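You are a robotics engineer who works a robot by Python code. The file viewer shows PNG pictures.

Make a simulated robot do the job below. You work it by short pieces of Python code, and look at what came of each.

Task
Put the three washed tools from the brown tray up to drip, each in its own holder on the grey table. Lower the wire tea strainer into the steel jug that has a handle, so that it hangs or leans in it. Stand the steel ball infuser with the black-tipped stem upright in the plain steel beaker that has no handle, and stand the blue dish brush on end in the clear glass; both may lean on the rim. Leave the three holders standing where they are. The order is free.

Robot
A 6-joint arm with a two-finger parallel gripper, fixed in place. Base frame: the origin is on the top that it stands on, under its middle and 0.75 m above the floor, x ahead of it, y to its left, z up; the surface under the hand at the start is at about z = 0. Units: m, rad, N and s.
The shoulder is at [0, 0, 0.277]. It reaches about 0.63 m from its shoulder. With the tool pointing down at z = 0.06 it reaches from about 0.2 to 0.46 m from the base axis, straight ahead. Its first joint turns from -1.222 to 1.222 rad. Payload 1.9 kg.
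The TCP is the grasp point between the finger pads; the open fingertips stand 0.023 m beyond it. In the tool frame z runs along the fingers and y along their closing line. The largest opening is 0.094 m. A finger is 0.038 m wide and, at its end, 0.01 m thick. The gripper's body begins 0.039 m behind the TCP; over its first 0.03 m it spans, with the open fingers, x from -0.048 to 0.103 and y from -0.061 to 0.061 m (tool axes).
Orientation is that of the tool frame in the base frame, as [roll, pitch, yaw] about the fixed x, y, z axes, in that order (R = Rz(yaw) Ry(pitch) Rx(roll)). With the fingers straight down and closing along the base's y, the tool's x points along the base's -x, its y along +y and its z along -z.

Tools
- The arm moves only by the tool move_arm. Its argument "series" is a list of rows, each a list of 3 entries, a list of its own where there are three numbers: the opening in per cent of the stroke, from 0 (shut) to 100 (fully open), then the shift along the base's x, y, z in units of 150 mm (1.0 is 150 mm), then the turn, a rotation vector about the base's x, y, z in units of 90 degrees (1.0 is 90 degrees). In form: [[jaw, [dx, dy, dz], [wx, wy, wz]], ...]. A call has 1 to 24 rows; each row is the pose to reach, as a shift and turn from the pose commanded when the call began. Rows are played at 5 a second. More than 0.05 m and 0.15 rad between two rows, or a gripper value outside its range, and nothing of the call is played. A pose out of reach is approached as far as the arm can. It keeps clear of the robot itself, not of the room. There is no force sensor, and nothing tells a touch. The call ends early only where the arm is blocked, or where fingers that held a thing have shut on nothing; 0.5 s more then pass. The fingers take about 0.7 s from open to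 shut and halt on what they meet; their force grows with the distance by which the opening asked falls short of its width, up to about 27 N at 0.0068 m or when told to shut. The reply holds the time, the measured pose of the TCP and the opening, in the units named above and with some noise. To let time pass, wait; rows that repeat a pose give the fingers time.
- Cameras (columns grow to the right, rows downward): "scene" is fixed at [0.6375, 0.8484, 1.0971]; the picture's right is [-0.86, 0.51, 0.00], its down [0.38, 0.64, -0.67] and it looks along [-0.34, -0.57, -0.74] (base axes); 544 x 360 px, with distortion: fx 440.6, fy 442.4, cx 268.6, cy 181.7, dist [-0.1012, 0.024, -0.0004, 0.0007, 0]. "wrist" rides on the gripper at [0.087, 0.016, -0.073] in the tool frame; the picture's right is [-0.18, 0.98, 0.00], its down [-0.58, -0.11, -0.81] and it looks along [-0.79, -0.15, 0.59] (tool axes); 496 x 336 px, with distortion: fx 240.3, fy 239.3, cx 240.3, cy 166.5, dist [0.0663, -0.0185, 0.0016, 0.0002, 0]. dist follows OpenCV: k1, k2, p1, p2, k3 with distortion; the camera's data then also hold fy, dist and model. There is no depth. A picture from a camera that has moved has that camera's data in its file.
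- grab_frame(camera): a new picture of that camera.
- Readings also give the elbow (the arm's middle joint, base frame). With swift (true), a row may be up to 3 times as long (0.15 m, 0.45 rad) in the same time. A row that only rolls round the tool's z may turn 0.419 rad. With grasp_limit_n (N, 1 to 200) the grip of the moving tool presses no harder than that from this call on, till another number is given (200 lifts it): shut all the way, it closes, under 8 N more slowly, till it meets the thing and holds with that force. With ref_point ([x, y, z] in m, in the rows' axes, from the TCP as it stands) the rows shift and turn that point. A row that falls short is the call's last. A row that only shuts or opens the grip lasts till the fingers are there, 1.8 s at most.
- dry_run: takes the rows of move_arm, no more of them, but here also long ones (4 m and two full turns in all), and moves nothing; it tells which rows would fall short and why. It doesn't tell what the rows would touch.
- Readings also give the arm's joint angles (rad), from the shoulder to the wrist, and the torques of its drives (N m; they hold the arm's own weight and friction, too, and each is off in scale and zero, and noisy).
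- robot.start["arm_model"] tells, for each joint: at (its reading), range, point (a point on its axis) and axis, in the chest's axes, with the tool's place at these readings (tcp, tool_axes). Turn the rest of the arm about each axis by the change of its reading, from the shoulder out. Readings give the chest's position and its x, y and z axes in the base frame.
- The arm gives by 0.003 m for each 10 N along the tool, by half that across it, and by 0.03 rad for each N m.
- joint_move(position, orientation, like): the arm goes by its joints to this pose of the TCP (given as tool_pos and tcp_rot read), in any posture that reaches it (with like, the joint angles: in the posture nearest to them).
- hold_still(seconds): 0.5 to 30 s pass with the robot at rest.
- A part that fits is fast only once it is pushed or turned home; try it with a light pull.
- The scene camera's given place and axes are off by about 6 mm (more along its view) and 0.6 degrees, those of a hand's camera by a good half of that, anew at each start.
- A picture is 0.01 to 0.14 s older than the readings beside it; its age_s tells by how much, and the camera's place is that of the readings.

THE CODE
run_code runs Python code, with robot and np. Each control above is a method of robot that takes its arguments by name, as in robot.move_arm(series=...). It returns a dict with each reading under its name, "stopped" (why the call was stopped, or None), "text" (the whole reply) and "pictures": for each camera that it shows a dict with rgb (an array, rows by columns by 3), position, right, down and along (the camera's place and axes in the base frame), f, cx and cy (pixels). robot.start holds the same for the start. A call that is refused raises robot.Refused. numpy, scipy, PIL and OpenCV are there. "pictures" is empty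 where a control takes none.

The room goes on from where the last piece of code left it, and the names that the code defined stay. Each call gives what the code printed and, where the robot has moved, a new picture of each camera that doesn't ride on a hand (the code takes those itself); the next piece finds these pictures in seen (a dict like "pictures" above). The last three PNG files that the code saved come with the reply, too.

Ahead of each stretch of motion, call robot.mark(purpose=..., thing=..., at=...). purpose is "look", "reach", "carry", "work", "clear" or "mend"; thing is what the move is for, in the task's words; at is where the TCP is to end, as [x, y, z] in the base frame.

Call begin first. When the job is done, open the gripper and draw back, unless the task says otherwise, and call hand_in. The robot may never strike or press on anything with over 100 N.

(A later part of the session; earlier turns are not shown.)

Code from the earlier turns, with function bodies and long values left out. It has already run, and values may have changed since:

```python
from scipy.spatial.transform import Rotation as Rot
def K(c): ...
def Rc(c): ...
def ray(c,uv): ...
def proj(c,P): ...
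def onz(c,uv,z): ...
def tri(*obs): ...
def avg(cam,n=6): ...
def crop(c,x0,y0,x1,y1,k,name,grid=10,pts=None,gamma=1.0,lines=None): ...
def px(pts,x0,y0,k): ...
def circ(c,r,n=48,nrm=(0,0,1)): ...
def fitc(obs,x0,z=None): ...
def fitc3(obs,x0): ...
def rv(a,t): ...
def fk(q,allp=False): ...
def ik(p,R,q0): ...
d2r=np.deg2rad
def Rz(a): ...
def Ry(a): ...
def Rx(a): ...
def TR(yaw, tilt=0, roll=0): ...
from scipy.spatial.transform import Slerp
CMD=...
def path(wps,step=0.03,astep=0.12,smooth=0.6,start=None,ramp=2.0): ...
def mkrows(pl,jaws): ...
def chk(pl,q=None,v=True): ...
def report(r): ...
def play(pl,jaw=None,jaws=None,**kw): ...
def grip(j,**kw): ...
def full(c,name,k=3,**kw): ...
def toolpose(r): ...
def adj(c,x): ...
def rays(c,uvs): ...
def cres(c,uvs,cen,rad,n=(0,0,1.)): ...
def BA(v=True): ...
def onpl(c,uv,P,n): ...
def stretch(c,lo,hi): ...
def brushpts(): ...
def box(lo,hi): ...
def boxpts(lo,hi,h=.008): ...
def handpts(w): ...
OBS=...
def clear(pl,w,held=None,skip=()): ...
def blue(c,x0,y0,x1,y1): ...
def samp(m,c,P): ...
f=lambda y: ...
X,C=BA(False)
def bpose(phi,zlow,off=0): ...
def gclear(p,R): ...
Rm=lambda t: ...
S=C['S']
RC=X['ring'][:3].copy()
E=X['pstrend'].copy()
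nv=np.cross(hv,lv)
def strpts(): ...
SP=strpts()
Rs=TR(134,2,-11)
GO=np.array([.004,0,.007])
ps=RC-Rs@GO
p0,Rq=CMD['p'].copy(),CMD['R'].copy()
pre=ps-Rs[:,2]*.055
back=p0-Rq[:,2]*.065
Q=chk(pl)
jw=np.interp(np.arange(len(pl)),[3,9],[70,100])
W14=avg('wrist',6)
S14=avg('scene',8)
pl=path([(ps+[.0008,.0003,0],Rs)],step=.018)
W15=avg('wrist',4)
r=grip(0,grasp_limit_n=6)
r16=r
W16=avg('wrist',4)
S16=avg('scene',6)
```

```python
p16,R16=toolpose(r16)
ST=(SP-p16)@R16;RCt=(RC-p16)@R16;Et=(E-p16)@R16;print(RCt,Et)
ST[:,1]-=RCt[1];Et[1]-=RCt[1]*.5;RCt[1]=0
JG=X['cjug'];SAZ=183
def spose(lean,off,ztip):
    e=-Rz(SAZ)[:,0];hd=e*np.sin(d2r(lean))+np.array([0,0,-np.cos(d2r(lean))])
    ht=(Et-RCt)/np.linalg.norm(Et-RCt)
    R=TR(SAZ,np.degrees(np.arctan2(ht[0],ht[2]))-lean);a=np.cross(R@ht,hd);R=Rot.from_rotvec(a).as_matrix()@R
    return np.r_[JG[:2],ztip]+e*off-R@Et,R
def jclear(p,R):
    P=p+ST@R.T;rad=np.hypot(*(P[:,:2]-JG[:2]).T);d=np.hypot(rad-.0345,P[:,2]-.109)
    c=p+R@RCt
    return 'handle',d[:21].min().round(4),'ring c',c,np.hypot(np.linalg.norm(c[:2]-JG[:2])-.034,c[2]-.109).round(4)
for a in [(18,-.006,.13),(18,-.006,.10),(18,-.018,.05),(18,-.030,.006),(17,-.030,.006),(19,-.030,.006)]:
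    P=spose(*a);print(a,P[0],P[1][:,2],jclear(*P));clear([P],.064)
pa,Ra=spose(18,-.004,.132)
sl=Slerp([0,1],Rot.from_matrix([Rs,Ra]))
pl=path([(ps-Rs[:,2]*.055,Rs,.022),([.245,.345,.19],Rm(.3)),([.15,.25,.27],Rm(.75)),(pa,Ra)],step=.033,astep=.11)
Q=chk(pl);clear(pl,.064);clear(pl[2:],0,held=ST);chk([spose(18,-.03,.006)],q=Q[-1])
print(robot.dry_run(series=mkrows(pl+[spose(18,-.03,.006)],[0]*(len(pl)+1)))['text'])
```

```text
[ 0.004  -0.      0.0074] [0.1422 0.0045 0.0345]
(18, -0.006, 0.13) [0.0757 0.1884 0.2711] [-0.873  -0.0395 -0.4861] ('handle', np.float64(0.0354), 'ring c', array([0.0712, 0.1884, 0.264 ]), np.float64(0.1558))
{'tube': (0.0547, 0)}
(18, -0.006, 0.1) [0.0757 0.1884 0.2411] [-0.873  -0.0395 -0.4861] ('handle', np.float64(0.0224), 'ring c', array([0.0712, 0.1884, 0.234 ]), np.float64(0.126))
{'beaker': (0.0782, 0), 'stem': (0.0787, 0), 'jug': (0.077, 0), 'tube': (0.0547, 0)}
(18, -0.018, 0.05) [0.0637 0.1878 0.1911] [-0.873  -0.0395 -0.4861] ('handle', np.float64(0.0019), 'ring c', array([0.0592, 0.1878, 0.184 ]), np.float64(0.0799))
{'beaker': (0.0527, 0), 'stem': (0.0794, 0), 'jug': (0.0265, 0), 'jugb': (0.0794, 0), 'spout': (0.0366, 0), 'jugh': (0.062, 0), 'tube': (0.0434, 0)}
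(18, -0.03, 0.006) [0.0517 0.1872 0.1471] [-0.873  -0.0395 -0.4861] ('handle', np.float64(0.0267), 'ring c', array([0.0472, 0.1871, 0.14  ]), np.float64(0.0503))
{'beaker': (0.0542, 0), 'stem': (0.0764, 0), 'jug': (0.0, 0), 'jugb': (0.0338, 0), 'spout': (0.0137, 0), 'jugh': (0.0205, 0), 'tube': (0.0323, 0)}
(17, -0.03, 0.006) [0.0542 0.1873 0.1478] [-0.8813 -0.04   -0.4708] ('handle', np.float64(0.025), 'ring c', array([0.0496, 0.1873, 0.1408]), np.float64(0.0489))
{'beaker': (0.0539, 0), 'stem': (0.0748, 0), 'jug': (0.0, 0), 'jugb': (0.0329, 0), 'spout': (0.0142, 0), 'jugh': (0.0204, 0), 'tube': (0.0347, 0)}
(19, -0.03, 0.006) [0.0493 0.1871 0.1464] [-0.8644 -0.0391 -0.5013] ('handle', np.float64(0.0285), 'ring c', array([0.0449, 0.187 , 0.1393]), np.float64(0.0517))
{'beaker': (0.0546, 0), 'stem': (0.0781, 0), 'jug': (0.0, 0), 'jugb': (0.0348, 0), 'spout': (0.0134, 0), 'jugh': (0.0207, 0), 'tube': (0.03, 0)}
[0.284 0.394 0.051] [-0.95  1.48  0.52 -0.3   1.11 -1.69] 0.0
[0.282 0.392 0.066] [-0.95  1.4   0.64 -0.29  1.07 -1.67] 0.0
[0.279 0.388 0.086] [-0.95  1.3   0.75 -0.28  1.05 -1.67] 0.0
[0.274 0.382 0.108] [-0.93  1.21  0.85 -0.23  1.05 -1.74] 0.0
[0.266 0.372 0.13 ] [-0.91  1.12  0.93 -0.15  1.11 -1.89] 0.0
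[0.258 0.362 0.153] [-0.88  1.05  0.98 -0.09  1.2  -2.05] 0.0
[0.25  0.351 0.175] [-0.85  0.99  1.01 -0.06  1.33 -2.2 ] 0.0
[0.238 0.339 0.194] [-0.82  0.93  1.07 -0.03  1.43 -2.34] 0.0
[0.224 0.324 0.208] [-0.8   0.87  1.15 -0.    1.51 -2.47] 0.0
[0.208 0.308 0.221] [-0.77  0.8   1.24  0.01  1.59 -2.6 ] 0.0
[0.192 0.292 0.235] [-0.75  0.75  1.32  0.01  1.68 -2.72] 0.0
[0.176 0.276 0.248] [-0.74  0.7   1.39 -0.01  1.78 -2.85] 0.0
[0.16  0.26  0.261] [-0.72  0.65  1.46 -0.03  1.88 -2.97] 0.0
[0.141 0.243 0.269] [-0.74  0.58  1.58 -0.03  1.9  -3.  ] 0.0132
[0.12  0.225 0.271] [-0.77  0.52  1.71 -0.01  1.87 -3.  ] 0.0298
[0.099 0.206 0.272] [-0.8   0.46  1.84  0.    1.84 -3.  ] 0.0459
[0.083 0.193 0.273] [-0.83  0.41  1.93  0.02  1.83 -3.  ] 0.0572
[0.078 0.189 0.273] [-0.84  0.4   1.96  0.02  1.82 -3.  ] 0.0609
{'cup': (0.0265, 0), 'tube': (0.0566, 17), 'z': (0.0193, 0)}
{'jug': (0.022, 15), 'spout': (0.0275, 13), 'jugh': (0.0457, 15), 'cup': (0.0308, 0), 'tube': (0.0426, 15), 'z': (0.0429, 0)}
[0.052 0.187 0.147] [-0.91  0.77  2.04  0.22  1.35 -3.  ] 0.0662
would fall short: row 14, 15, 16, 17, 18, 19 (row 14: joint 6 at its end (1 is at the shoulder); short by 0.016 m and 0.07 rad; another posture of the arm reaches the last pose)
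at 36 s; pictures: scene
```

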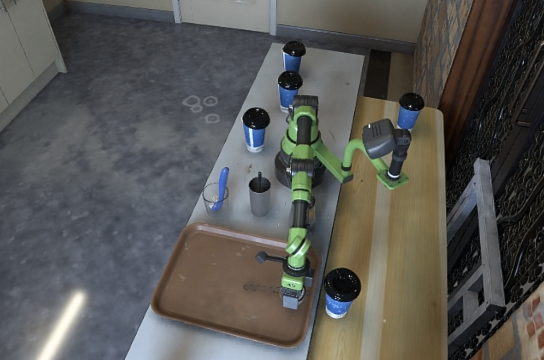

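```python
for SAZ in (150,155,160,165,170):
    print('SAZ',SAZ)
    q=Q[9]
    for a in [(18,-.004,.132),(18,.001,.10),(18,.016,.05),(18,.030,.006)]:
        P=spose(*a);q,e=ik(*P,q);print(a,P[0],q.round(2),round(e,4),jclear(*P) if SAZ==160 else '')
        if a[2]<.06: clear([P],.084)
```

```text
SAZ 150
(18, -0.004, 0.132) [0.0833 0.2123 0.2731] [-0.63  0.34  2.14  0.42  1.63 -3.  ] 0.0165 
(18, 0.001, 0.1) [0.0877 0.2098 0.2411] [-0.63  0.43  2.15  0.46  1.52 -3.  ] 0.0265 
(18, 0.016, 0.05) [0.1006 0.2023 0.1911] [-0.61  0.61  2.11  0.46  1.4  -3.  ] 0.0421 
{'beaker': (0.0107, 0), 'stem': (0.0258, 0), 'jug': (0.0479, 0), 'spout': (0.0669, 0), 'jugh': (0.0617, 0), 'brush': (0.0646, 0), 'tube': (0.0564, 0)}
(18, 0.03, 0.006) [0.1128 0.1953 0.1471] [-0.58  0.78  2.03  0.45  1.33 -3.  ] 0.0533 
{'beaker': (0.0, 0), 'stem': (0.02, 0), 'jug': (0.0121, 0), 'jugb': (0.0641, 0), 'spout': (0.0219, 0), 'jugh': (0.0177, 0), 'brush': (0.0506, 0), 'tube': (0.0699, 0)}
SAZ 155
(18, -0.004, 0.132) [0.0816 0.209  0.2731] [-0.65  0.35  2.1   0.35  1.67 -3.  ] 0.0217 
(18, 0.001, 0.1) [0.0861 0.2069 0.2411] [-0.66  0.45  2.11  0.38  1.56 -3.  ] 0.0304 
(18, 0.016, 0.05) [0.0997 0.2006 0.1911] [-0.63  0.62  2.07  0.39  1.44 -3.  ] 0.0444 
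{'beaker': (0.0131, 0), 'stem': (0.033, 0), 'jug': (0.0479, 0), 'spout': (0.0685, 0), 'jugh': (0.0617, 0), 'brush': (0.0651, 0), 'tube': (0.06, 0)}
(18, 0.03, 0.006) [0.1124 0.1946 0.1471] [-0.6   0.79  1.99  0.38  1.36 -3.  ] 0.0544 
{'beaker': (0.0019, 0), 'stem': (0.0297, 0), 'jug': (0.0121, 0), 'jugb': (0.064, 0), 'spout': (0.0235, 0), 'jugh': (0.0177, 0), 'brush': (0.0512, 0), 'tube': (0.0739, 0)}
SAZ 160
(18, -0.004, 0.132) [0.0802 0.2055 0.2731] [-0.68  0.37  2.06  0.28  1.71 -3.  ] 0.0275 ('handle', np.float64(0.0382), 'ring c', array([0.076 , 0.2072, 0.266 ]), np.float64(0.1576))
(18, 0.001, 0.1) [0.0849 0.2038 0.2411] [-0.68  0.46  2.08  0.31  1.6  -3.  ] 0.035 ('handle', np.float64(0.0277), 'ring c', array([0.0807, 0.2055, 0.234 ]), np.float64(0.1253))
(18, 0.016, 0.05) [0.099  0.1987 0.1911] [-0.66  0.64  2.04  0.33  1.47 -3.  ] 0.0473 ('handle', np.float64(0.0266), 'ring c', array([0.0948, 0.2004, 0.184 ]), np.float64(0.0753))
{'beaker': (0.0177, 0), 'stem': (0.0416, 0), 'jug': (0.0479, 0), 'spout': (0.0692, 0), 'jugh': (0.0617, 0), 'brush': (0.0663, 0), 'tube': (0.0644, 0)}
(18, 0.03, 0.006) [0.1121 0.1939 0.1471] [-0.63  0.81  1.96  0.32  1.39 -3.  ] 0.0561 ('handle', np.float64(0.0291), 'ring c', array([0.1079, 0.1956, 0.14  ]), np.float64(0.0372))
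{'beaker': (0.0111, 0), 'stem': (0.0327, 0), 'jug': (0.0121, 0), 'jugb': (0.064, 0), 'spout': (0.0252, 0), 'jugh': (0.0177, 0), 'brush': (0.0532, 0), 'tube': (0.0784, 0)}
SAZ 165
(18, -0.004, 0.132) [0.0791 0.202  0.2731] [-0.72  0.38  2.03  0.22  1.75 -3.  ] 0.0339 
(18, 0.001, 0.1) [0.0839 0.2007 0.2411] [-0.71  0.47  2.04  0.25  1.63 -3.  ] 0.0402 
(18, 0.016, 0.05) [0.0984 0.1968 0.1911] [-0.69  0.65  2.    0.26  1.5  -3.  ] 0.0508 
{'beaker': (0.0241, 0), 'stem': (0.0498, 0), 'jug': (0.0479, 0), 'spout': (0.0662, 0), 'jugh': (0.0617, 0), 'brush': (0.068, 0), 'tube': (0.0684, 0)}
(18, 0.03, 0.006) [0.1119 0.1932 0.1471] [-0.66  0.82  1.92  0.26  1.42 -3.  ] 0.0584 
{'beaker': (0.0207, 0), 'stem': (0.0362, 0), 'jug': (0.0122, 0), 'jugb': (0.064, 0), 'spout': (0.0269, 0), 'jugh': (0.0177, 0), 'brush': (0.0553, 0)}
SAZ 170
(18, -0.004, 0.132) [0.0783 0.1983 0.2731] [-0.75  0.38  2.    0.16  1.77 -3.  ] 0.0409 
(18, 0.001, 0.1) [0.0832 0.1974 0.2411] [-0.75  0.48  2.02  0.19  1.66 -3.  ] 0.046 
(18, 0.016, 0.05) [0.098  0.1948 0.1911] [-0.72  0.66  1.98  0.2   1.53 -3.  ] 0.055 
{'beaker': (0.0316, 0), 'stem': (0.0579, 0), 'jug': (0.0478, 0), 'spout': (0.0632, 0), 'jugh': (0.0617, 0), 'brush': (0.0717, 0), 'tube': (0.0725, 0)}
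(18, 0.03, 0.006) [0.1117 0.1924 0.1471] [-0.69  0.83  1.9   0.2   1.44 -3.  ] 0.0614 
{'beaker': (0.0306, 0), 'stem': (0.0417, 0), 'jug': (0.0122, 0), 'jugb': (0.064, 0), 'spout': (0.0286, 0), 'jugh': (0.0177, 0), 'brush': (0.0602, 0)}
at 36 s; pictures: none, as the robot has not moved
```

```python
ht=(Et-RCt)/np.linalg.norm(Et-RCt)
def sori(az,tilt,roll): return TR(az,tilt)@Rz(roll)
def splace(R,ztip,off=None,coff=.008):
    h=R@ht;e=np.r_[h[:2],0];e/=np.linalg.norm(e)
    if off is None:
        p=np.r_[JG[:2],0]-e*coff-R@RCt;p[2]=ztip-(R@Et)[2]
    else: p=np.r_[JG[:2],ztip]+e*off-R@Et
    return p,R
def dists(p,R,w):
    P=p+handpts(w)@R.T
    return {k:round(float(np.hypot(np.maximum(np.hypot(P[:,0]-x,P[:,1]-y)-r_,0),np.maximum(P[:,2]-h_,0)).min()),3) for k,(x,y,r_,h_) in OBS.items() if k in('jug','beaker','stem','spout','brush')}
for az in (160,168,176,185):
  for tilt in (60,63,66,70):
    q=np.array([-.69,.83,1.9,.2,1.44,-2.9])
    for roll in range(4,30,1):
        P=splace(sori(az,tilt,roll),.006);q,e=ik(*P,q)
        if e<1e-4 and q[5]>-2.96: break
    h=P[1]@ht;tip=P[0]+P[1]@Et
    print(az,tilt,roll,q.round(2),'lean',np.degrees(np.arccos(-h[2])).round(1),'dir',np.degrees(np.arctan2(-h[1],-h[0])).round(),'tip r',np.linalg.norm(tip[:2]-JG[:2]).round(3),dists(*P,.064))
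```

```text
160 60 23 [-0.52  0.95  1.93  0.36  1.45 -2.95] lean 29.9 dir 104.0 tip r 0.062 {'beaker': 0.0, 'stem': 0.005, 'jug': 0.0, 'spout': 0.0, 'brush': 0.048}
160 63 25 [-0.51  0.98  1.9   0.34  1.52 -2.94] lean 29.9 dir 97.0 tip r 0.062 {'beaker': 0.0, 'stem': 0.005, 'jug': 0.0, 'spout': 0.0, 'brush': 0.044}
160 66 27 [-0.5   1.02  1.87  0.32  1.58 -2.94] lean 30.3 dir 90.0 tip r 0.063 {'beaker': 0.0, 'stem': 0.004, 'jug': 0.0, 'spout': 0.0, 'brush': 0.041}
160 70 29 [-0.49  1.07  1.83  0.28  1.67 -2.95] lean 31.0 dir 82.0 tip r 0.065 {'beaker': 0.0, 'stem': 0.003, 'jug': 0.0, 'spout': 0.0, 'brush': 0.037}
168 60 23 [-0.57  0.97  1.85  0.24  1.53 -2.96] lean 29.9 dir 112.0 tip r 0.062 {'beaker': 0.0, 'stem': 0.019, 'jug': 0.0, 'spout': 0.0, 'brush': 0.057}
168 63 25 [-0.56  1.    1.82  0.21  1.6  -2.95] lean 29.9 dir 105.0 tip r 0.062 {'beaker': 0.0, 'stem': 0.016, 'jug': 0.0, 'spout': 0.0, 'brush': 0.054}
168 66 27 [-0.55  1.04  1.78  0.19  1.67 -2.95] lean 30.3 dir 98.0 tip r 0.063 {'beaker': 0.0, 'stem': 0.014, 'jug': 0.0, 'spout': 0.0, 'brush': 0.051}
168 70 29 [-0.54  1.09  1.73  0.16  1.76 -2.96] lean 31.0 dir 90.0 tip r 0.065 {'beaker': 0.0, 'stem': 0.011, 'jug': 0.0, 'spout': 0.0, 'brush': 0.047}
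176 60 25 [-0.62  1.    1.77  0.12  1.61 -2.94] lean 31.3 dir 117.0 tip r 0.065 {'beaker': 0.006, 'stem': 0.034, 'jug': 0.0, 'spout': 0.0, 'brush': 0.07}
176 63 27 [-0.61  1.03  1.73  0.1   1.68 -2.94] lean 31.5 dir 111.0 tip r 0.066 {'beaker': 0.003, 'stem': 0.031, 'jug': 0.0, 'spout': 0.0, 'brush': 0.068}
176 66 29 [-0.6   1.07  1.69  0.07  1.75 -2.94] lean 32.0 dir 104.0 tip r 0.067 {'beaker': 0.0, 'stem': 0.028, 'jug': 0.0, 'spout': 0.0, 'brush': 0.066}
176 70 29 [-0.59  1.11  1.65  0.03  1.85 -2.99] lean 31.0 dir 98.0 tip r 0.065 {'beaker': 0.0, 'stem': 0.027, 'jug': 0.0, 'spout': 0.0, 'brush': 0.064}
185 60 27 [-0.68  1.03  1.69 -0.01  1.69 -2.95] lean 32.8 dir 124.0 tip r 0.068 {'beaker': 0.023, 'stem': 0.051, 'jug': 0.0, 'spout': 0.0, 'brush': 0.076}
185 63 29 [-0.67  1.07  1.64 -0.03  1.77 -2.95] lean 33.1 dir 118.0 tip r 0.069 {'beaker': 0.02, 'stem': 0.048, 'jug': 0.0, 'spout': 0.0, 'brush': 0.076}
185 66 29 [-0.66  1.1   1.61 -0.06  1.85 -2.99] lean 32.0 dir 113.0 tip r 0.067 {'beaker': 0.02, 'stem': 0.048, 'jug': 0.0, 'spout': 0.0, 'brush': 0.076}
185 70 29 [-0.66  1.13  1.57 -0.09  1.92 -3.  ] lean 31.0 dir 107.0 tip r 0.065 {'beaker': 0.019, 'stem': 0.047, 'jug': 0.0, 'spout': 0.0, 'brush': 0.076}
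at 36 s; pictures: none, as the robot has not moved
```

```python
for SAZ in (175,185,195):
    q=np.array([-.75,.4,1.95,-2.1,-1.8,.8])
    for a in [(18,-.007,.145),(18,.030,.006)]:
        P=spose(*a);q,e=ik(*P,q);print(SAZ,a,q.round(2),round(e,4),dists(*P,.084))
SAZ=180
pa,Ra=spose(18,-.007,.145);qa,e=ik(pa,Ra,np.array([-.75,.4,1.95,-2.1,-1.8,.8]))
for pL,RL in [([.262,.362,.19],Rs),([.255,.345,.20],TR(120,5,-30)),([.25,.33,.20],TR(110,10,-25))]:
    qL,e=ik(np.array(pL),RL,CMD['q']);print('lift',pL,qL.round(2),e)
    jp=[fk(qL+(qa-qL)*t) for t in np.linspace(0,1,21)]
    for p,R in jp[::2]: print('  ',p.round(3),R[:,2].round(2),'tip',(p+R@Et).round(3))
    clear(jp,.064);clear(jp,0,held=ST)
```

```text
175 (18, -0.007, 0.145) [-0.69  0.43  1.97 -1.82 -1.99  1.12] 0.0 {'beaker': 0.112, 'stem': 0.086, 'jug': 0.118, 'spout': 0.126, 'brush': 0.119}
175 (18, 0.03, 0.006) [-0.61  0.93  1.87 -2.05 -1.59  0.66] 0.0 {'beaker': 0.04, 'stem': 0.049, 'jug': 0.012, 'spout': 0.03, 'brush': 0.066}
185 (18, -0.007, 0.145) [-0.73  0.47  1.91 -1.86 -2.1   1.13] 0.0 {'beaker': 0.117, 'stem': 0.096, 'jug': 0.118, 'spout': 0.123, 'brush': 0.124}
185 (18, 0.03, 0.006) [-0.67  0.96  1.78 -2.12 -1.69  0.7 ] 0.0 {'beaker': 0.045, 'stem': 0.061, 'jug': 0.012, 'spout': 0.033, 'brush': 0.084}
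195 (18, -0.007, 0.145) [-0.78  0.5   1.85 -1.89 -2.21  1.12] 0.0 {'beaker': 0.124, 'stem': 0.108, 'jug': 0.118, 'spout': 0.121, 'brush': 0.134}
195 (18, 0.03, 0.006) [-0.73  0.98  1.7  -2.18 -1.78  0.72] 0.0 {'beaker': 0.048, 'stem': 0.068, 'jug': 0.012, 'spout': 0.032, 'brush': 0.106}
lift [0.262, 0.362, 0.19] [-0.95  0.92  1.07 -0.3   1.12 -1.69] 2.368199331488115e-13
   [0.262 0.362 0.19 ] [ 0.11  0.16 -0.98] tip [0.361 0.262 0.15 ]
   [0.308 0.362 0.207] [ 0.38  0.24 -0.9 ] tip [0.409 0.259 0.183]
   [0.337 0.371 0.233] [ 0.54  0.37 -0.75] tip [0.443 0.272 0.214]
   [0.344 0.386 0.26 ] [ 0.58  0.55 -0.6 ] tip [0.461 0.301 0.238]
   [0.329 0.401 0.282] [ 0.49  0.72 -0.48] tip [0.459 0.341 0.252]
   [0.294 0.41  0.294] [ 0.3   0.86 -0.42] tip [0.431 0.382 0.252]
   [0.245 0.403 0.297] [ 0.02  0.91 -0.41] tip [0.379 0.411 0.236]
   [0.191 0.378 0.292] [-0.28  0.85 -0.44] tip [0.306 0.413 0.208]
   [0.139 0.331 0.285] [-0.56  0.66 -0.49] tip [0.226 0.376 0.175]
   [0.098 0.267 0.281] [-0.77  0.37 -0.52] tip [0.156 0.299 0.15 ]
   [0.075 0.191 0.286] [-0.87  0.01 -0.49] tip [0.114 0.191 0.145]
{'tube': (0.055, 19)}
{'jug': (0.035, 20), 'spout': (0.0444, 19), 'jugh': (0.0546, 20), 'cup': (0.0709, 0), 'tube': (0.0398, 20)}
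lift [0.255, 0.345, 0.2] [-1.    0.68  1.62 -0.58  0.42 -0.78] 6.802793337717055e-13
   [0.255 0.345 0.2  ] [ 0.4   0.32 -0.86] tip [0.336 0.231 0.156]
   [0.268 0.363 0.22 ] [ 0.44  0.48 -0.76] tip [0.362 0.264 0.167]
   [0.267 0.379 0.241] [ 0.41  0.64 -0.65] tip [0.374 0.301 0.178]
   [0.254 0.391 0.258] [ 0.3   0.77 -0.56] tip [0.37  0.338 0.187]
   [0.229 0.395 0.271] [ 0.13  0.86 -0.5 ] tip [0.349 0.37  0.19 ]
   [0.198 0.389 0.279] [-0.08  0.88 -0.47] tip [0.313 0.39  0.188]
   [0.164 0.371 0.282] [-0.3   0.83 -0.46] tip [0.266 0.392 0.18 ]
   [0.13  0.34  0.282] [-0.51  0.71 -0.47] tip [0.215 0.373 0.167]
   [0.102 0.298 0.281] [-0.69  0.53 -0.49] tip [0.168 0.331 0.154]
   [0.083 0.247 0.282] [-0.82  0.28 -0.5 ] tip [0.132 0.268 0.145]
   [0.075 0.191 0.286] [-0.87  0.01 -0.49] tip [0.114 0.191 0.145]
{'tube': (0.0499, 19)}
{'jug': (0.0338, 19), 'spout': (0.0417, 19), 'jugh': (0.0546, 20), 'cup': (0.0716, 14), 'tube': (0.0398, 20)}
lift [0.25, 0.33, 0.2] [-0.97  0.65  1.66 -0.43  0.45 -0.76] 1.371833018161222e-09
   [0.25 0.33 0.2 ] [ 0.34  0.29 -0.89] tip [0.306 0.207 0.143]
   [0.269 0.347 0.221] [ 0.43  0.45 -0.78] tip [0.342 0.239 0.154]
   [0.273 0.365 0.242] [ 0.43  0.61 -0.66] tip [0.363 0.277 0.168]
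   [0.263 0.38  0.262] [ 0.35  0.75 -0.56] tip [0.366 0.317 0.18 ]
   [0.239 0.388 0.277] [ 0.19  0.86 -0.48] tip [0.35  0.354 0.187]
   [0.207 0.386 0.285] [-0.03  0.9  -0.44] tip [0.317 0.38  0.188]
   [0.171 0.371 0.288] [-0.26  0.86 -0.43] tip [0.27  0.387 0.182]
   [0.135 0.342 0.287] [-0.49  0.75 -0.45] tip [0.218 0.372 0.171]
   [0.104 0.301 0.285] [-0.68  0.55 -0.48] tip [0.168 0.332 0.157]
   [0.083 0.249 0.283] [-0.82  0.3  -0.49] tip [0.131 0.27  0.147]
   [0.075 0.191 0.286] [-0.87  0.01 -0.49] tip [0.114 0.191 0.145]
{'tube': (0.0493, 19)}
{'jug': (0.0345, 19), 'spout': (0.0426, 19), 'jugh': (0.0546, 20), 'cup': (0.0747, 14), 'tube': (0.0398, 20)}
at 36 s; pictures: none, as the robot has not moved
```

```python
for uv in [(355,140),(392,177),(405,140),(378,138)]: print(uv,onpl(S,uv,np.array([-.03,0,0]),np.array([1.,0,0])))
SAZ=180
pf,Rf=spose(18.5,.030,.005)
pL,RL=np.array([.25,.335,.20]),TR(115,10,-24)
pl=path([(ps-Rs[:,2]*.055,Rs,.022),(pL,RL)],step=.03,astep=.11)
chk(pl,v=False);clear(pl,.064);clear(pl[2:],0,held=ST)
robot.mark(purpose='carry',thing='wire tea strainer',at=pf.tolist())
r=play(pl);r17=r;p17,R17=toolpose(r)
W17=avg('wrist',4);S17=avg('scene',8)
full(adj(W17,X['W']),'a.png',pts=(p17+ST@R17.T)[:46])
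crop(adj(S17,X['S']),230,180,370,340,7,'c.png',pts=[p17+R17@Et])
```

```text
(355, 140) [-0.03    0.2027  0.2873]
(392, 177) [-0.03    0.3576  0.2811]
(405, 140) [-0.03    0.3625  0.4129]
(378, 138) [-0.03    0.281   0.3555]
{'cup': (0.0265, 0), 'z': (0.0192, 0)}
{'cup': (0.0309, 0), 'z': (0.0422, 0)}
stopped None t 37.8 pos [0.2481, 0.3357, 0.2009] err [-0.0019  0.0007  0.0009] rerr [ 0.0043  0.0013 -0.0007] grip 0.0636 q [-0.956  0.66   1.634 -0.279  0.468 -0.997] tau [0.8, -7.48, -0.07, -3.32, -0.03, -0.27, -0.02]
at 38 s; pictures: scene, a.png, c.png
```

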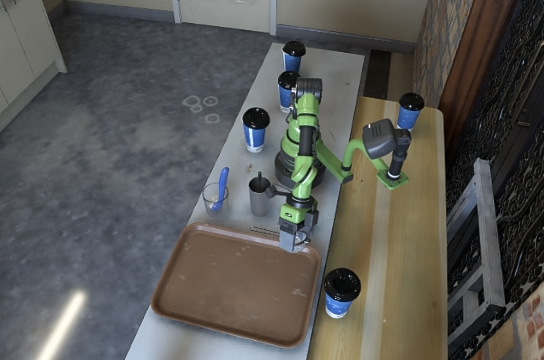

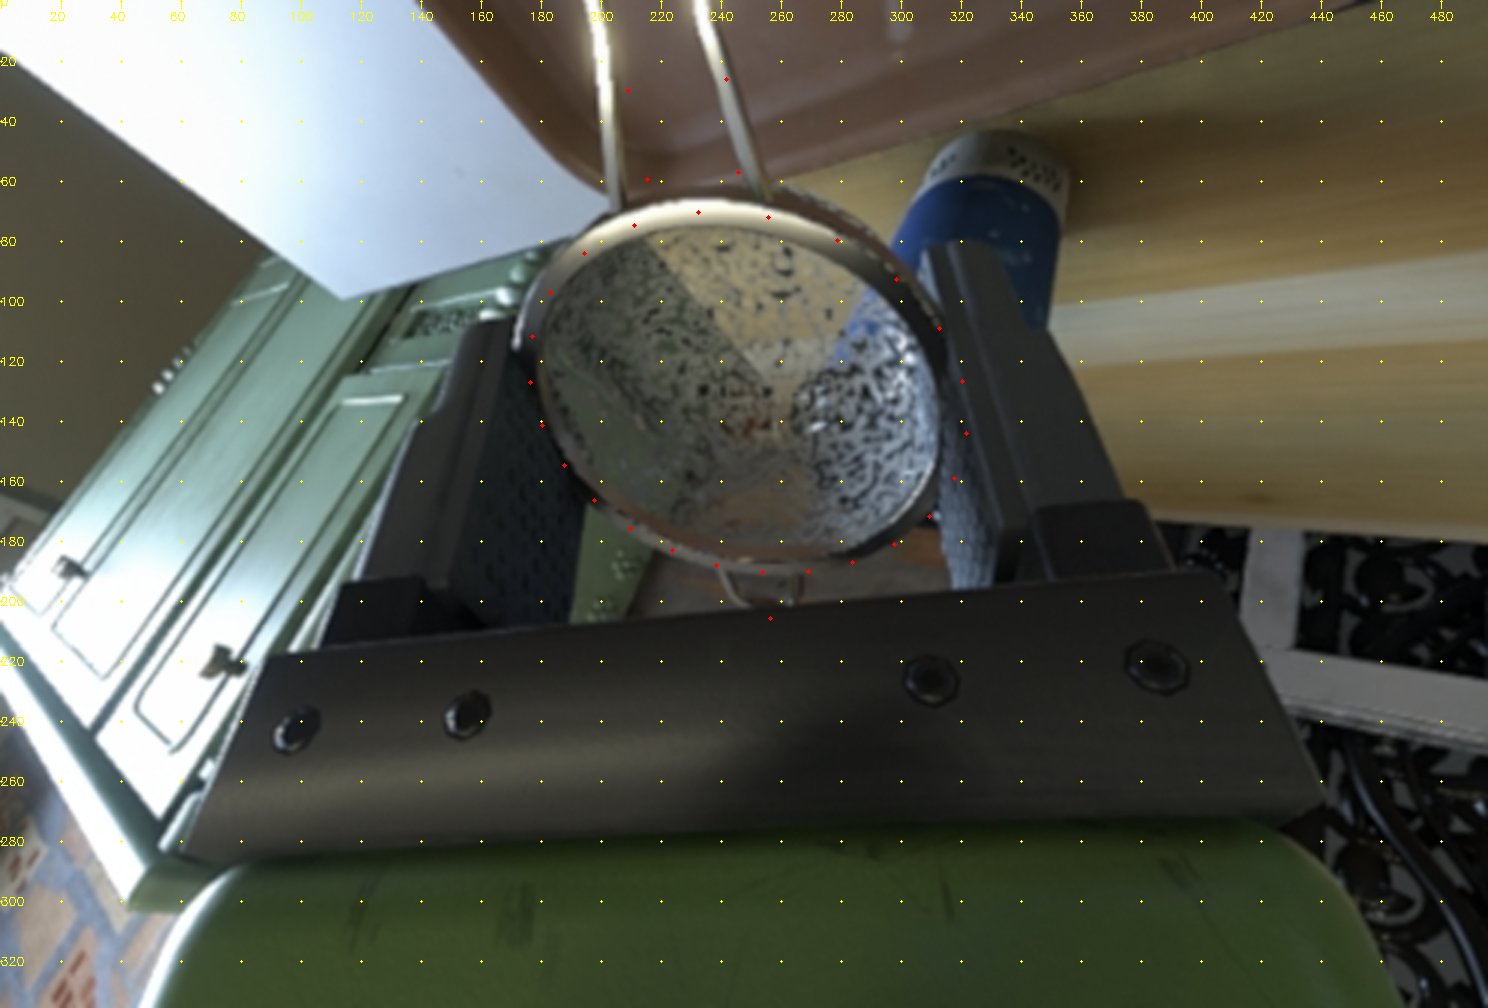

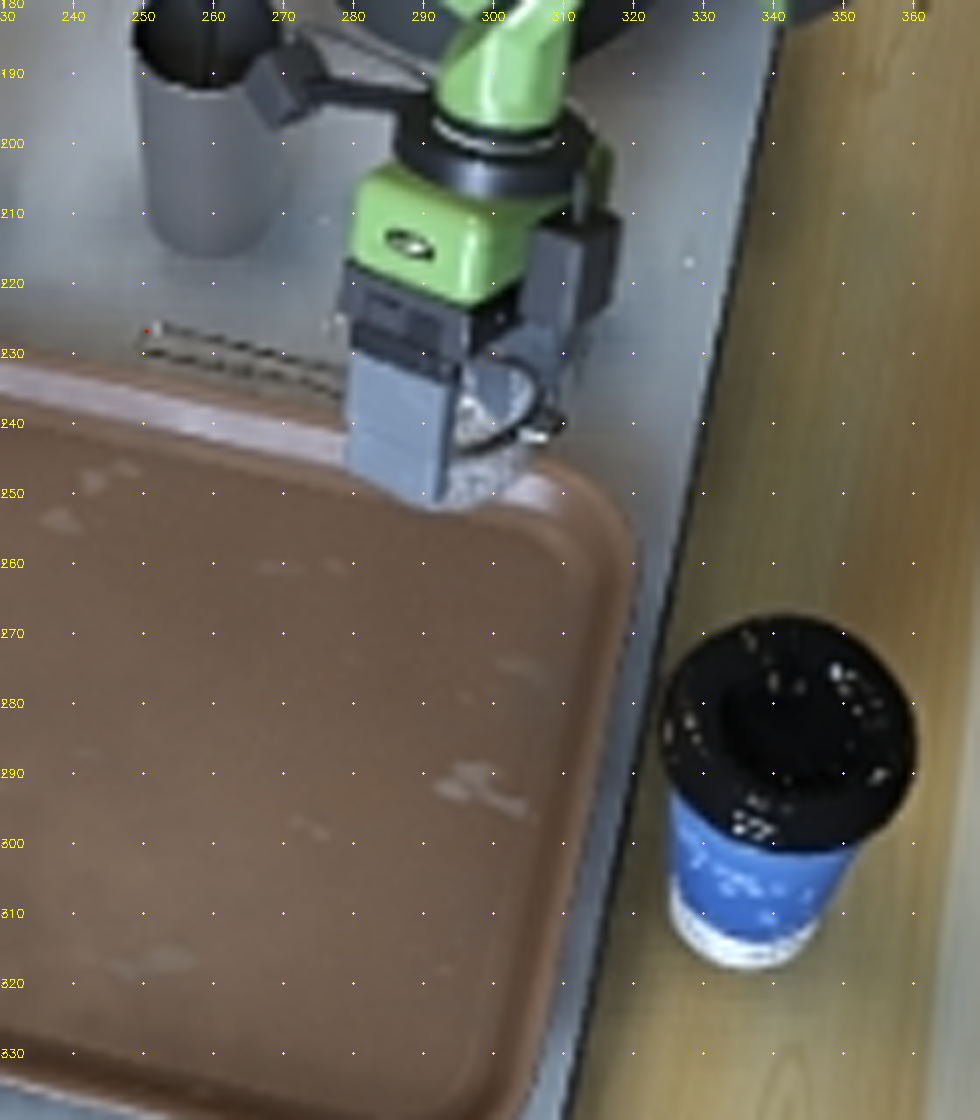

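```python
pa,Ra=spose(17,-.003,.150);qa,e=ik(pa,Ra,np.array([-.75,.4,1.95,-2.1,-1.8,.8]));print(pa,qa,e)
jp=[fk(CMD['q']+(qa-CMD['q'])*t) for t in np.linspace(0,1,21)];clear(jp,.064);clear(jp,0,held=ST)
robot.mark(purpose='carry',thing='wire tea strainer',at=pf.tolist())
r=robot.joint_move(position=pa.tolist(),orientation=Rot.from_matrix(Ra).as_euler('xyz').tolist(),like=np.insert(qa,2,0).tolist())
CMD['p'],CMD['R']=pa.copy(),Ra.copy();report(r);print(r['text'])
r18=r;p18,R18=toolpose(r)
W18=avg('wrist',4);S18=avg('scene',8)
full(adj(W18,X['W']),'a.png',pts=(p18+ST@R18.T)[:46],k=2)
crop(adj(S18,X['S']),240,120,360,245,9,'c.png',pts=[p18+R18@Et,p18+R18@RCt],lines=[circ(JG[:3],JG[3])])
```

```text
[0.0811 0.1908 0.2918] [-0.6943  0.4624  1.8975 -1.8011 -2.119   1.1701] 1.7936229506223903e-09
{'tube': (0.0552, 19)}
{'jug': (0.04, 20), 'spout': (0.0476, 19), 'jugh': (0.0602, 20), 'cup': (0.0779, 14), 'tube': (0.0461, 20)}
Traceback (most recent call last):
  File "code36", line 5, in <module>
    r=robot.joint_move(position=pa.tolist(),orientation=Rot.from_matrix(Ra).as_euler('xyz').tolist(),like=np.insert(qa,2,0).tolist())
Refused: it found no way there; nothing moved
at 38 s; pictures: scene
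```

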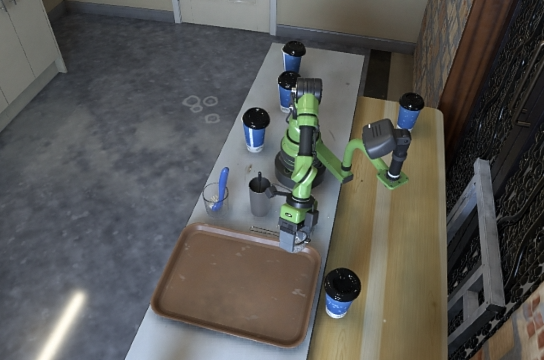

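```python
for nm,P in [('pre',(pa,Ra)),('final',(pf,Rf))]:
    print(nm,robot.dry_run(series=mkrows([P],[0]))['text'])
jp=[fk(CMD['q']+(qa-CMD['q'])*t) for t in np.linspace(0,1,23)[1:]]
print('arc',robot.dry_run(series=mkrows(jp+[(pf,Rf)],[0]*23))['text'])
Q=chk(jp+[(pf,Rf)])
```

```text
pre would fall short: row 1 (row 1: joint 6 at its end (1 is at the shoulder); short by 0.057 m and 0.401 rad; another posture of the arm reaches the last pose)
final would fall short: row 1 (row 1: joint 6 at its end (1 is at the shoulder); short by 0.064 m and 0.524 rad; another posture of the arm reaches the last pose)
arc every row is in reach
[0.263 0.341 0.209] [-0.94  0.65  1.65 -0.35  0.35 -0.9 ] 0.0
[0.273 0.348 0.22 ] [-0.93  0.64  1.66 -0.42  0.23 -0.8 ] 0.0
[0.28  0.356 0.231] [-0.92  0.63  1.67 -0.49  0.12 -0.7 ] 0.0
[0.284 0.363 0.243] [-0.91  0.62  1.68 -0.56 -0.   -0.6 ] 0.0
[0.284 0.371 0.254] [-0.9   0.62  1.69 -0.62 -0.12 -0.5 ] 0.0
[0.28  0.378 0.264] [-0.88  0.61  1.71 -0.69 -0.24 -0.41] 0.0
[0.273 0.384 0.274] [-0.87  0.6   1.72 -0.76 -0.36 -0.31] 0.0
[0.264 0.389 0.282] [-0.86  0.59  1.73 -0.83 -0.47 -0.21] 0.0
[0.252 0.392 0.289] [-0.85  0.58  1.74 -0.9  -0.59 -0.11] 0.0
[0.237 0.393 0.295] [-0.84  0.57  1.75 -0.97 -0.71 -0.01] 0.0
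[0.221 0.391 0.299] [-0.83  0.56  1.77 -1.04 -0.83  0.09] 0.0
[0.204 0.387 0.301] [-0.81  0.55  1.78 -1.11 -0.94  0.19] 0.0
[0.186 0.379 0.302] [-0.8   0.54  1.79 -1.18 -1.06  0.28] 0.0
[0.168 0.369 0.302] [-0.79  0.53  1.8  -1.25 -1.18  0.38] 0.0
[0.151 0.355 0.301] [-0.78  0.53  1.81 -1.32 -1.3   0.48] 0.0
[0.134 0.339 0.299] [-0.77  0.52  1.83 -1.39 -1.41  0.58] 0.0
[0.119 0.319 0.296] [-0.75  0.51  1.84 -1.46 -1.53  0.68] 0.0
[0.106 0.297 0.294] [-0.74  0.5   1.85 -1.52 -1.65  0.78] 0.0
[0.096 0.273 0.292] [-0.73  0.49  1.86 -1.59 -1.77  0.87] 0.0
[0.088 0.247 0.291] [-0.72  0.48  1.87 -1.66 -1.88  0.97] 0.0
[0.083 0.219 0.291] [-0.71  0.47  1.89 -1.73 -2.    1.07] 0.0
[0.081 0.191 0.292] [-0.69  0.46  1.9  -1.8  -2.12  1.17] 0.0
[0.11  0.191 0.146] [-0.64  0.94  1.83 -2.09 -1.62  0.67] 0.0
at 38 s; pictures: scene
```

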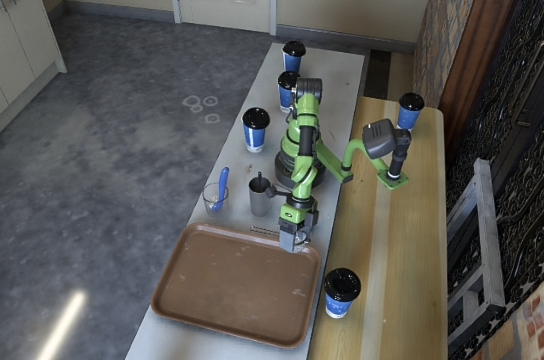

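```python
pa,Ra=spose(17,-.001,.138);qa,e=ik(pa,Ra,qa)
q0,_=ik(CMD['p'],CMD['R'],CMD['q'])
v=np.array([.4,.8]+[1]*17+[.8,.5,.2]);ts=np.cumsum(v)/v.sum()
jp=[fk(q0+(qa-q0)*t) for t in ts]
al=[(CMD['p'],CMD['R'])]+jp
mx=max(np.linalg.norm(Rot.from_matrix(b[1]@a[1].T).as_rotvec()) for a,b in zip(al[:-1],al[1:]));print(mx)
clear(jp,.064);clear(jp,0,held=ST)
t=robot.dry_run(series=mkrows(jp+[(pf,Rf)],[0]*(len(jp)+1)))['text'];print(t)
assert t.startswith('every row') and mx<.15
robot.mark(purpose='carry',thing='wire tea strainer',at=pf.tolist())
r=play(jp)
r18=r;p18,R18=toolpose(r)
W18=avg('wrist',4);S18=avg('scene',8)
full(adj(W18,X['W']),'a.png',pts=(p18+ST@R18.T)[:46],k=2)
crop(adj(S18,X['S']),240,120,360,245,9,'c.png',pts=[p18+R18@Et,p18+R18@RCt],lines=[circ(JG[:3],JG[3])])
```

```text
0.16488186393695753
{'tube': (0.0585, 18)}
{'jug': (0.0275, 19), 'spout': (0.0334, 19), 'jugh': (0.0516, 21), 'cup': (0.0717, 14), 'tube': (0.0481, 21)}
every row is in reach
Traceback (most recent call last):
  File "code38", line 10, in <module>
    assert t.startswith('every row') and mx<.15
           ^^^^^^^^^^^^^^^^^^^^^^^^^^^^^^^^^^^^
AssertionError
at 38 s; pictures: scene
```

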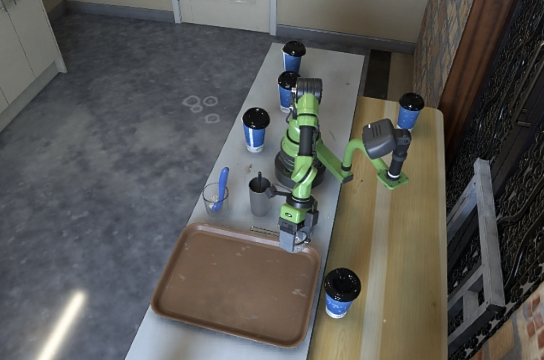

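```python
tt=np.linspace(0,1,201);F=[fk(q0+(qa-q0)*t) for t in tt]
ang=np.r_[0,np.cumsum([np.linalg.norm(Rot.from_matrix(b[1]@a[1].T).as_rotvec()) for a,b in zip(F[:-1],F[1:])])];print(ang[-1])
v=np.array([.4,.8]+[1]*18+[.8,.5,.2]);ts=np.interp(np.cumsum(v)/v.sum()*ang[-1],ang,tt)
jp=[fk(q0+(qa-q0)*t) for t in ts]
al=[(CMD['p'],CMD['R'])]+jp
mx=max(np.linalg.norm(Rot.from_matrix(b[1]@a[1].T).as_rotvec()) for a,b in zip(al[:-1],al[1:]));print(mx)
t=robot.dry_run(series=mkrows(jp+[(pf,Rf)],[0]*(len(jp)+1)))['text'];print(t)
assert t.startswith('every row') and mx<.15
robot.mark(purpose='carry',thing='wire tea strainer',at=pf.tolist())
r=play(jp)
r18=r;p18,R18=toolpose(r)
W18=avg('wrist',4);S18=avg('scene',8)
full(adj(W18,X['W']),'a.png',pts=(p18+ST@R18.T)[:46],k=2)
crop(adj(S18,X['S']),240,120,360,245,9,'c.png',pts=[p18+R18@Et,p18+R18@RCt],lines=[circ(JG[:3],JG[3])])
```

```text
2.5381377759574164
0.12260180905556138
every row is in reach
stopped None t 42.9 pos [0.0841, 0.1911, 0.2794] err [ 0.001   0.0003 -0.0004] rerr [ 0.0016 -0.0013 -0.0049] grip 0.0636 q [-0.686  0.499  1.904 -1.838 -2.063  1.11 ] tau [0.73, -5.4, -0.07, -2.03, 0.4, -0.4, 0.06]
at 43 s; pictures: scene, a.png, c.png
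```

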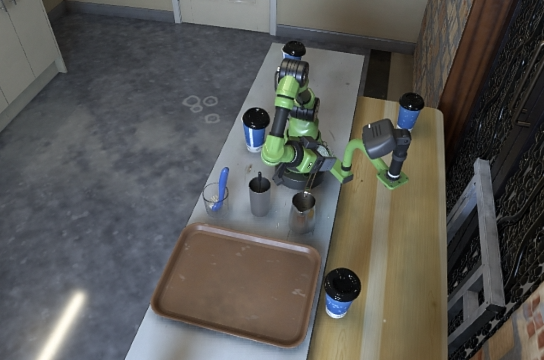

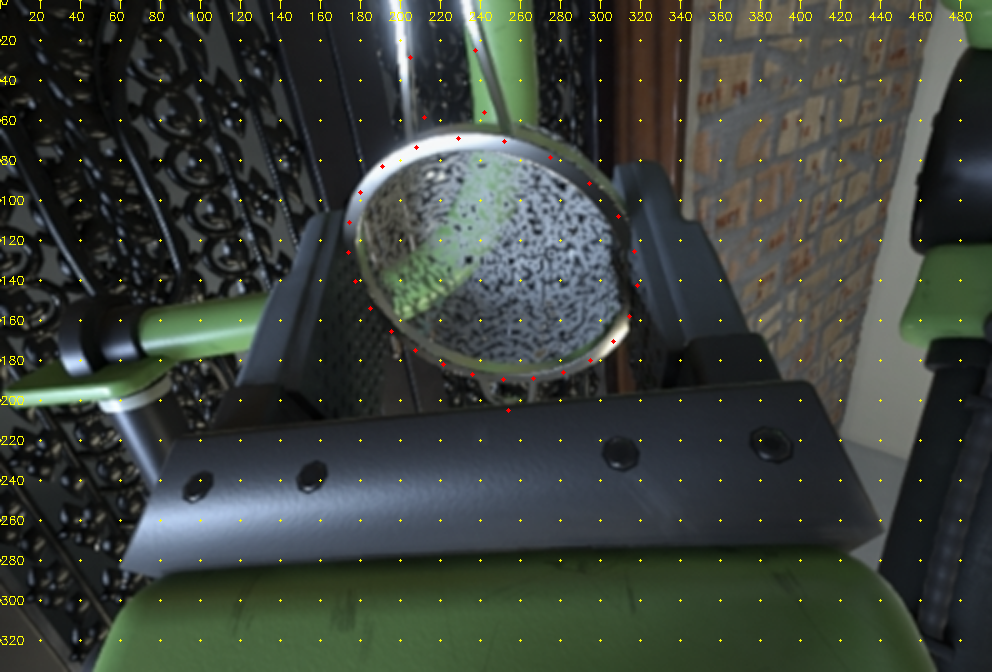

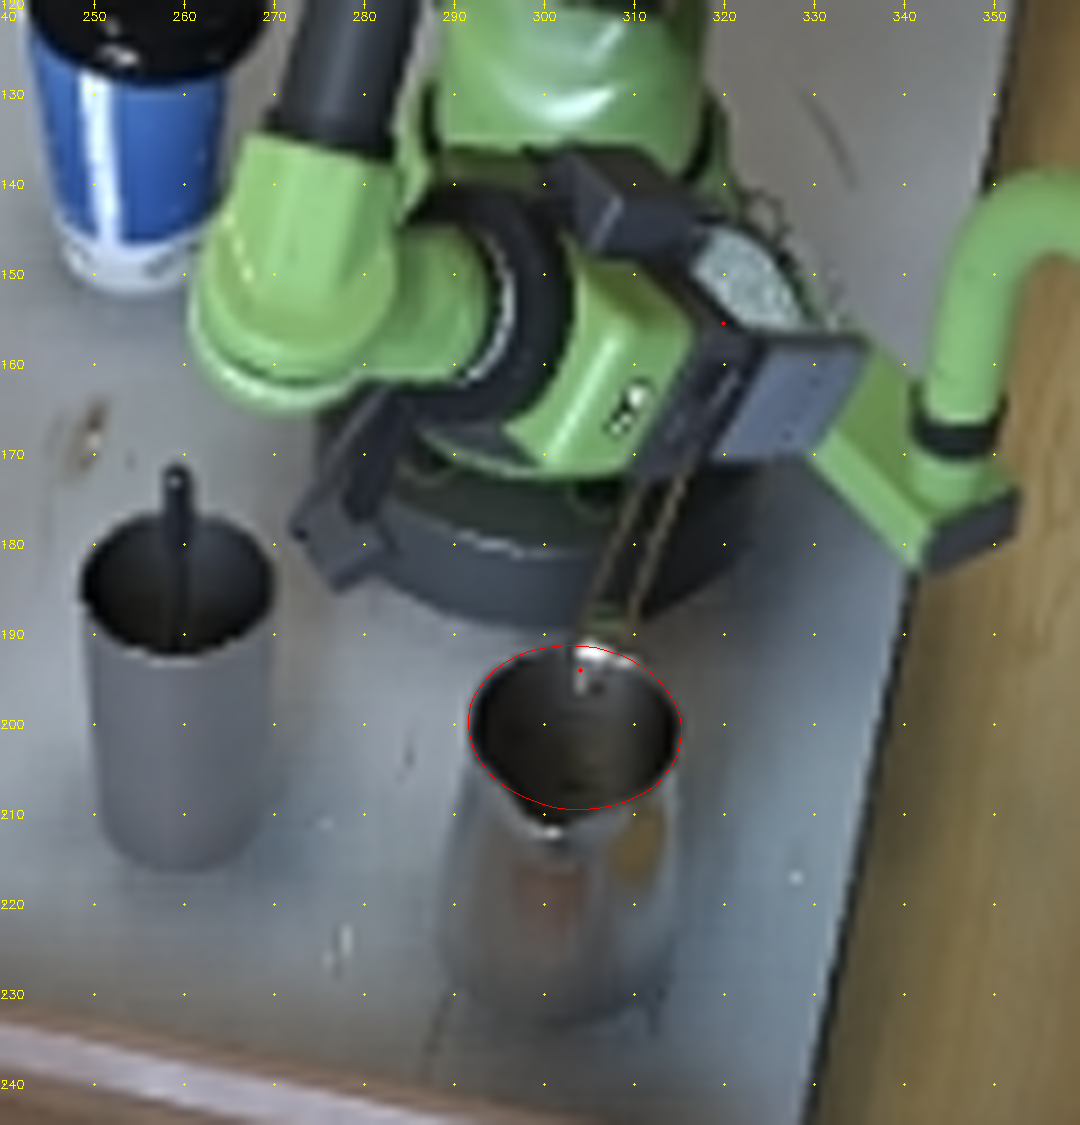

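```python
pf,Rf=spose(18.5,.030,.0065)
pm,Rm_=spose(18,.024,.03)
pl=path([(pm,Rm_),(pf,Rf,.009)],step=.024)
chk(pl,v=False);clear(pl,.085);print(jclear(pf,Rf))
robot.mark(purpose='carry',thing='wire tea strainer',at=pf.tolist())
r=play(pl)
r19=r;p19,R19=toolpose(r)
W19=avg('wrist',4);S19=avg('scene',8)
full(adj(W19,X['W']),'a.png',pts=(p19+ST@R19.T)[:46],lines=[circ(JG[:3],JG[3])])
crop(adj(S19,X['S']),240,150,360,245,9,'c.png',pts=[p19+R19@RCt],lines=[circ(JG[:3],JG[3])])
```

```text
{'beaker': (0.045, 9), 'stem': (0.056, 9), 'jug': (0.0129, 9), 'jugb': (0.064, 9), 'spout': (0.033, 9), 'jugh': (0.0178, 9), 'brush': (0.0754, 9), 'tube': (0.0698, 0)}
('handle', np.float64(0.0287), 'ring c', array([0.106 , 0.191 , 0.1402]), np.float64(0.0366))
stopped None t 45.2 pos [0.11, 0.191, 0.1491] err [-0.0004  0.0002  0.0018] rerr [ 0.0027  0.0029 -0.001 ] grip 0.0636 q [-0.639  0.934  1.838 -2.087 -1.628  0.675] tau [0.97, -5.39, 0.24, -1.09, -0.03, 0.28, -0.03]
at 45 s; pictures: scene, a.png, c.png
```

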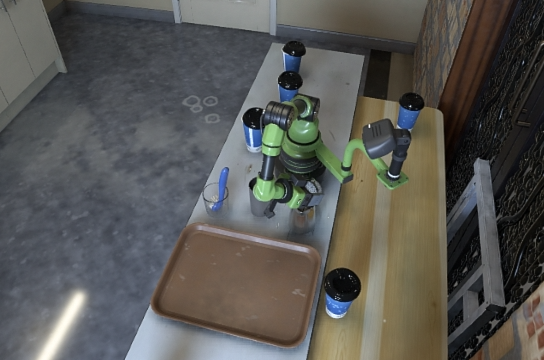

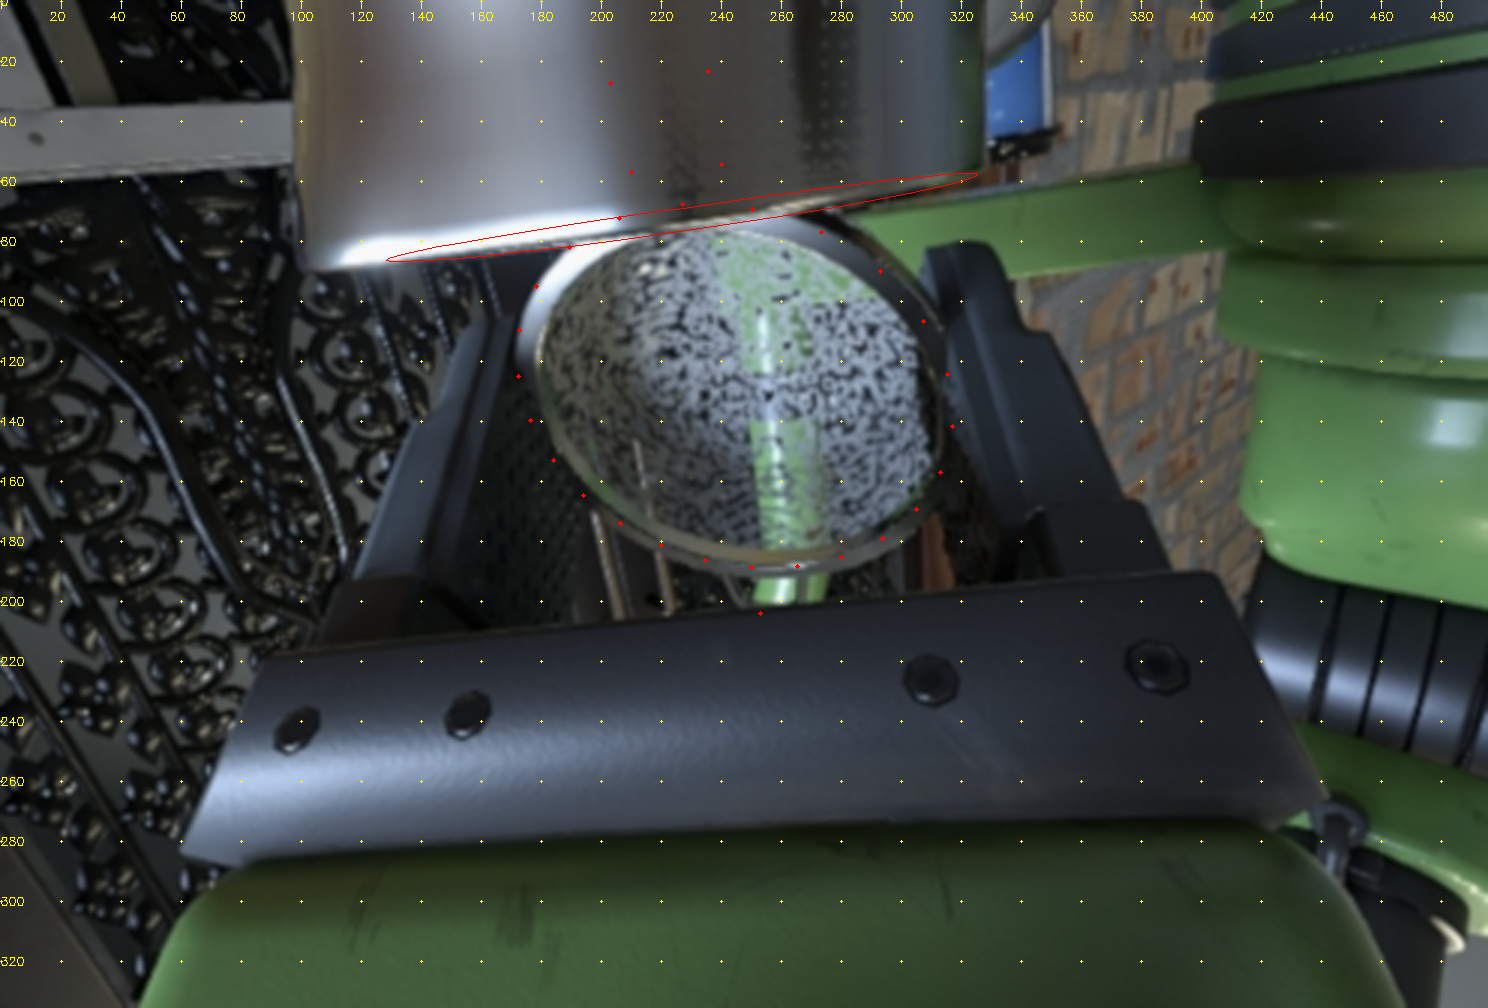

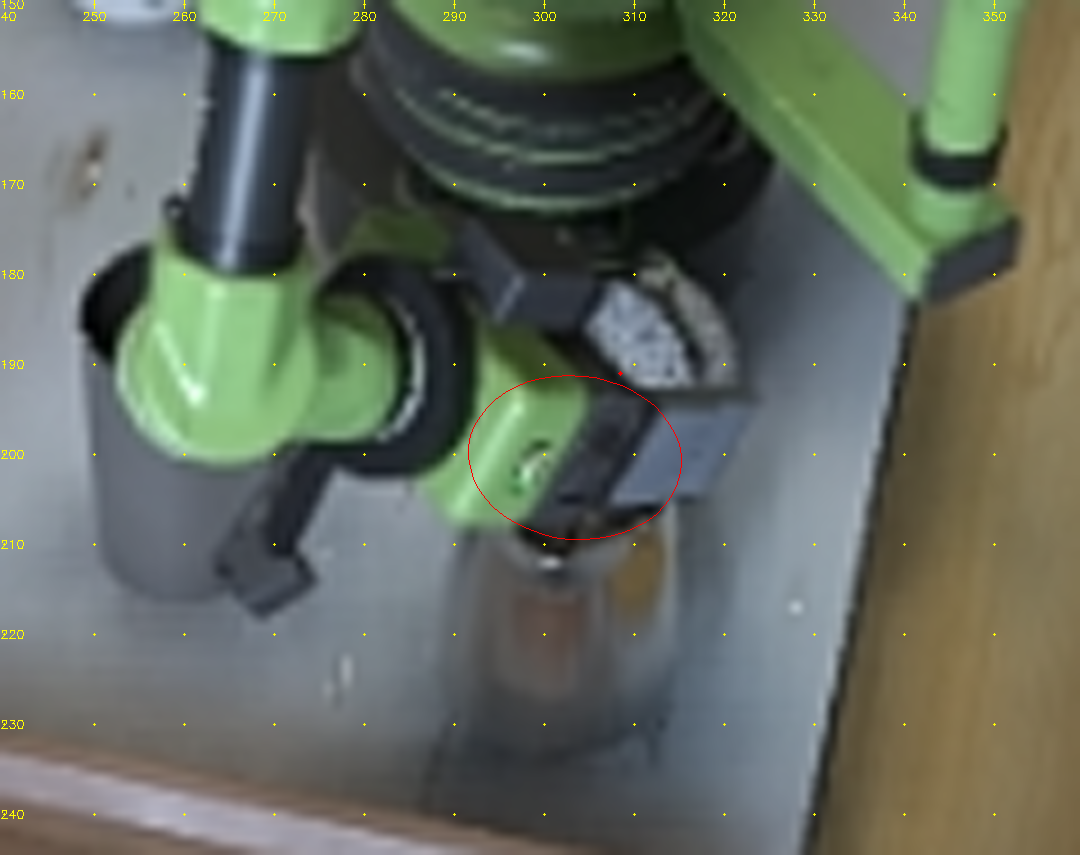

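```python
robot.mark(purpose='clear',thing='wire tea strainer',at=CMD['p'].tolist())
r=play([(CMD['p'],CMD['R'])]*3,jaws=[72,82,100]);r20=r
W20=avg('wrist',4);S20=avg('scene',8)
full(adj(W20,X['W']),'a.png',lines=[circ(JG[:3],JG[3])])
crop(adj(S20,X['S']),240,150,360,245,9,'c.png',lines=[circ(JG[:3],JG[3])])
```

```text
stopped None t 46.1 pos [0.1097, 0.19, 0.1474] err [-0.0007 -0.0008  0.0001] rerr [ 0.0027  0.0029 -0.003 ] grip 0.0936 q [-0.639  0.939  1.836 -2.089 -1.625  0.672] tau [0.46, -6.9, 0.01, -1.0, 0.18, -0.56, 0.05]
at 46 s; pictures: scene, a.png, c.png
```

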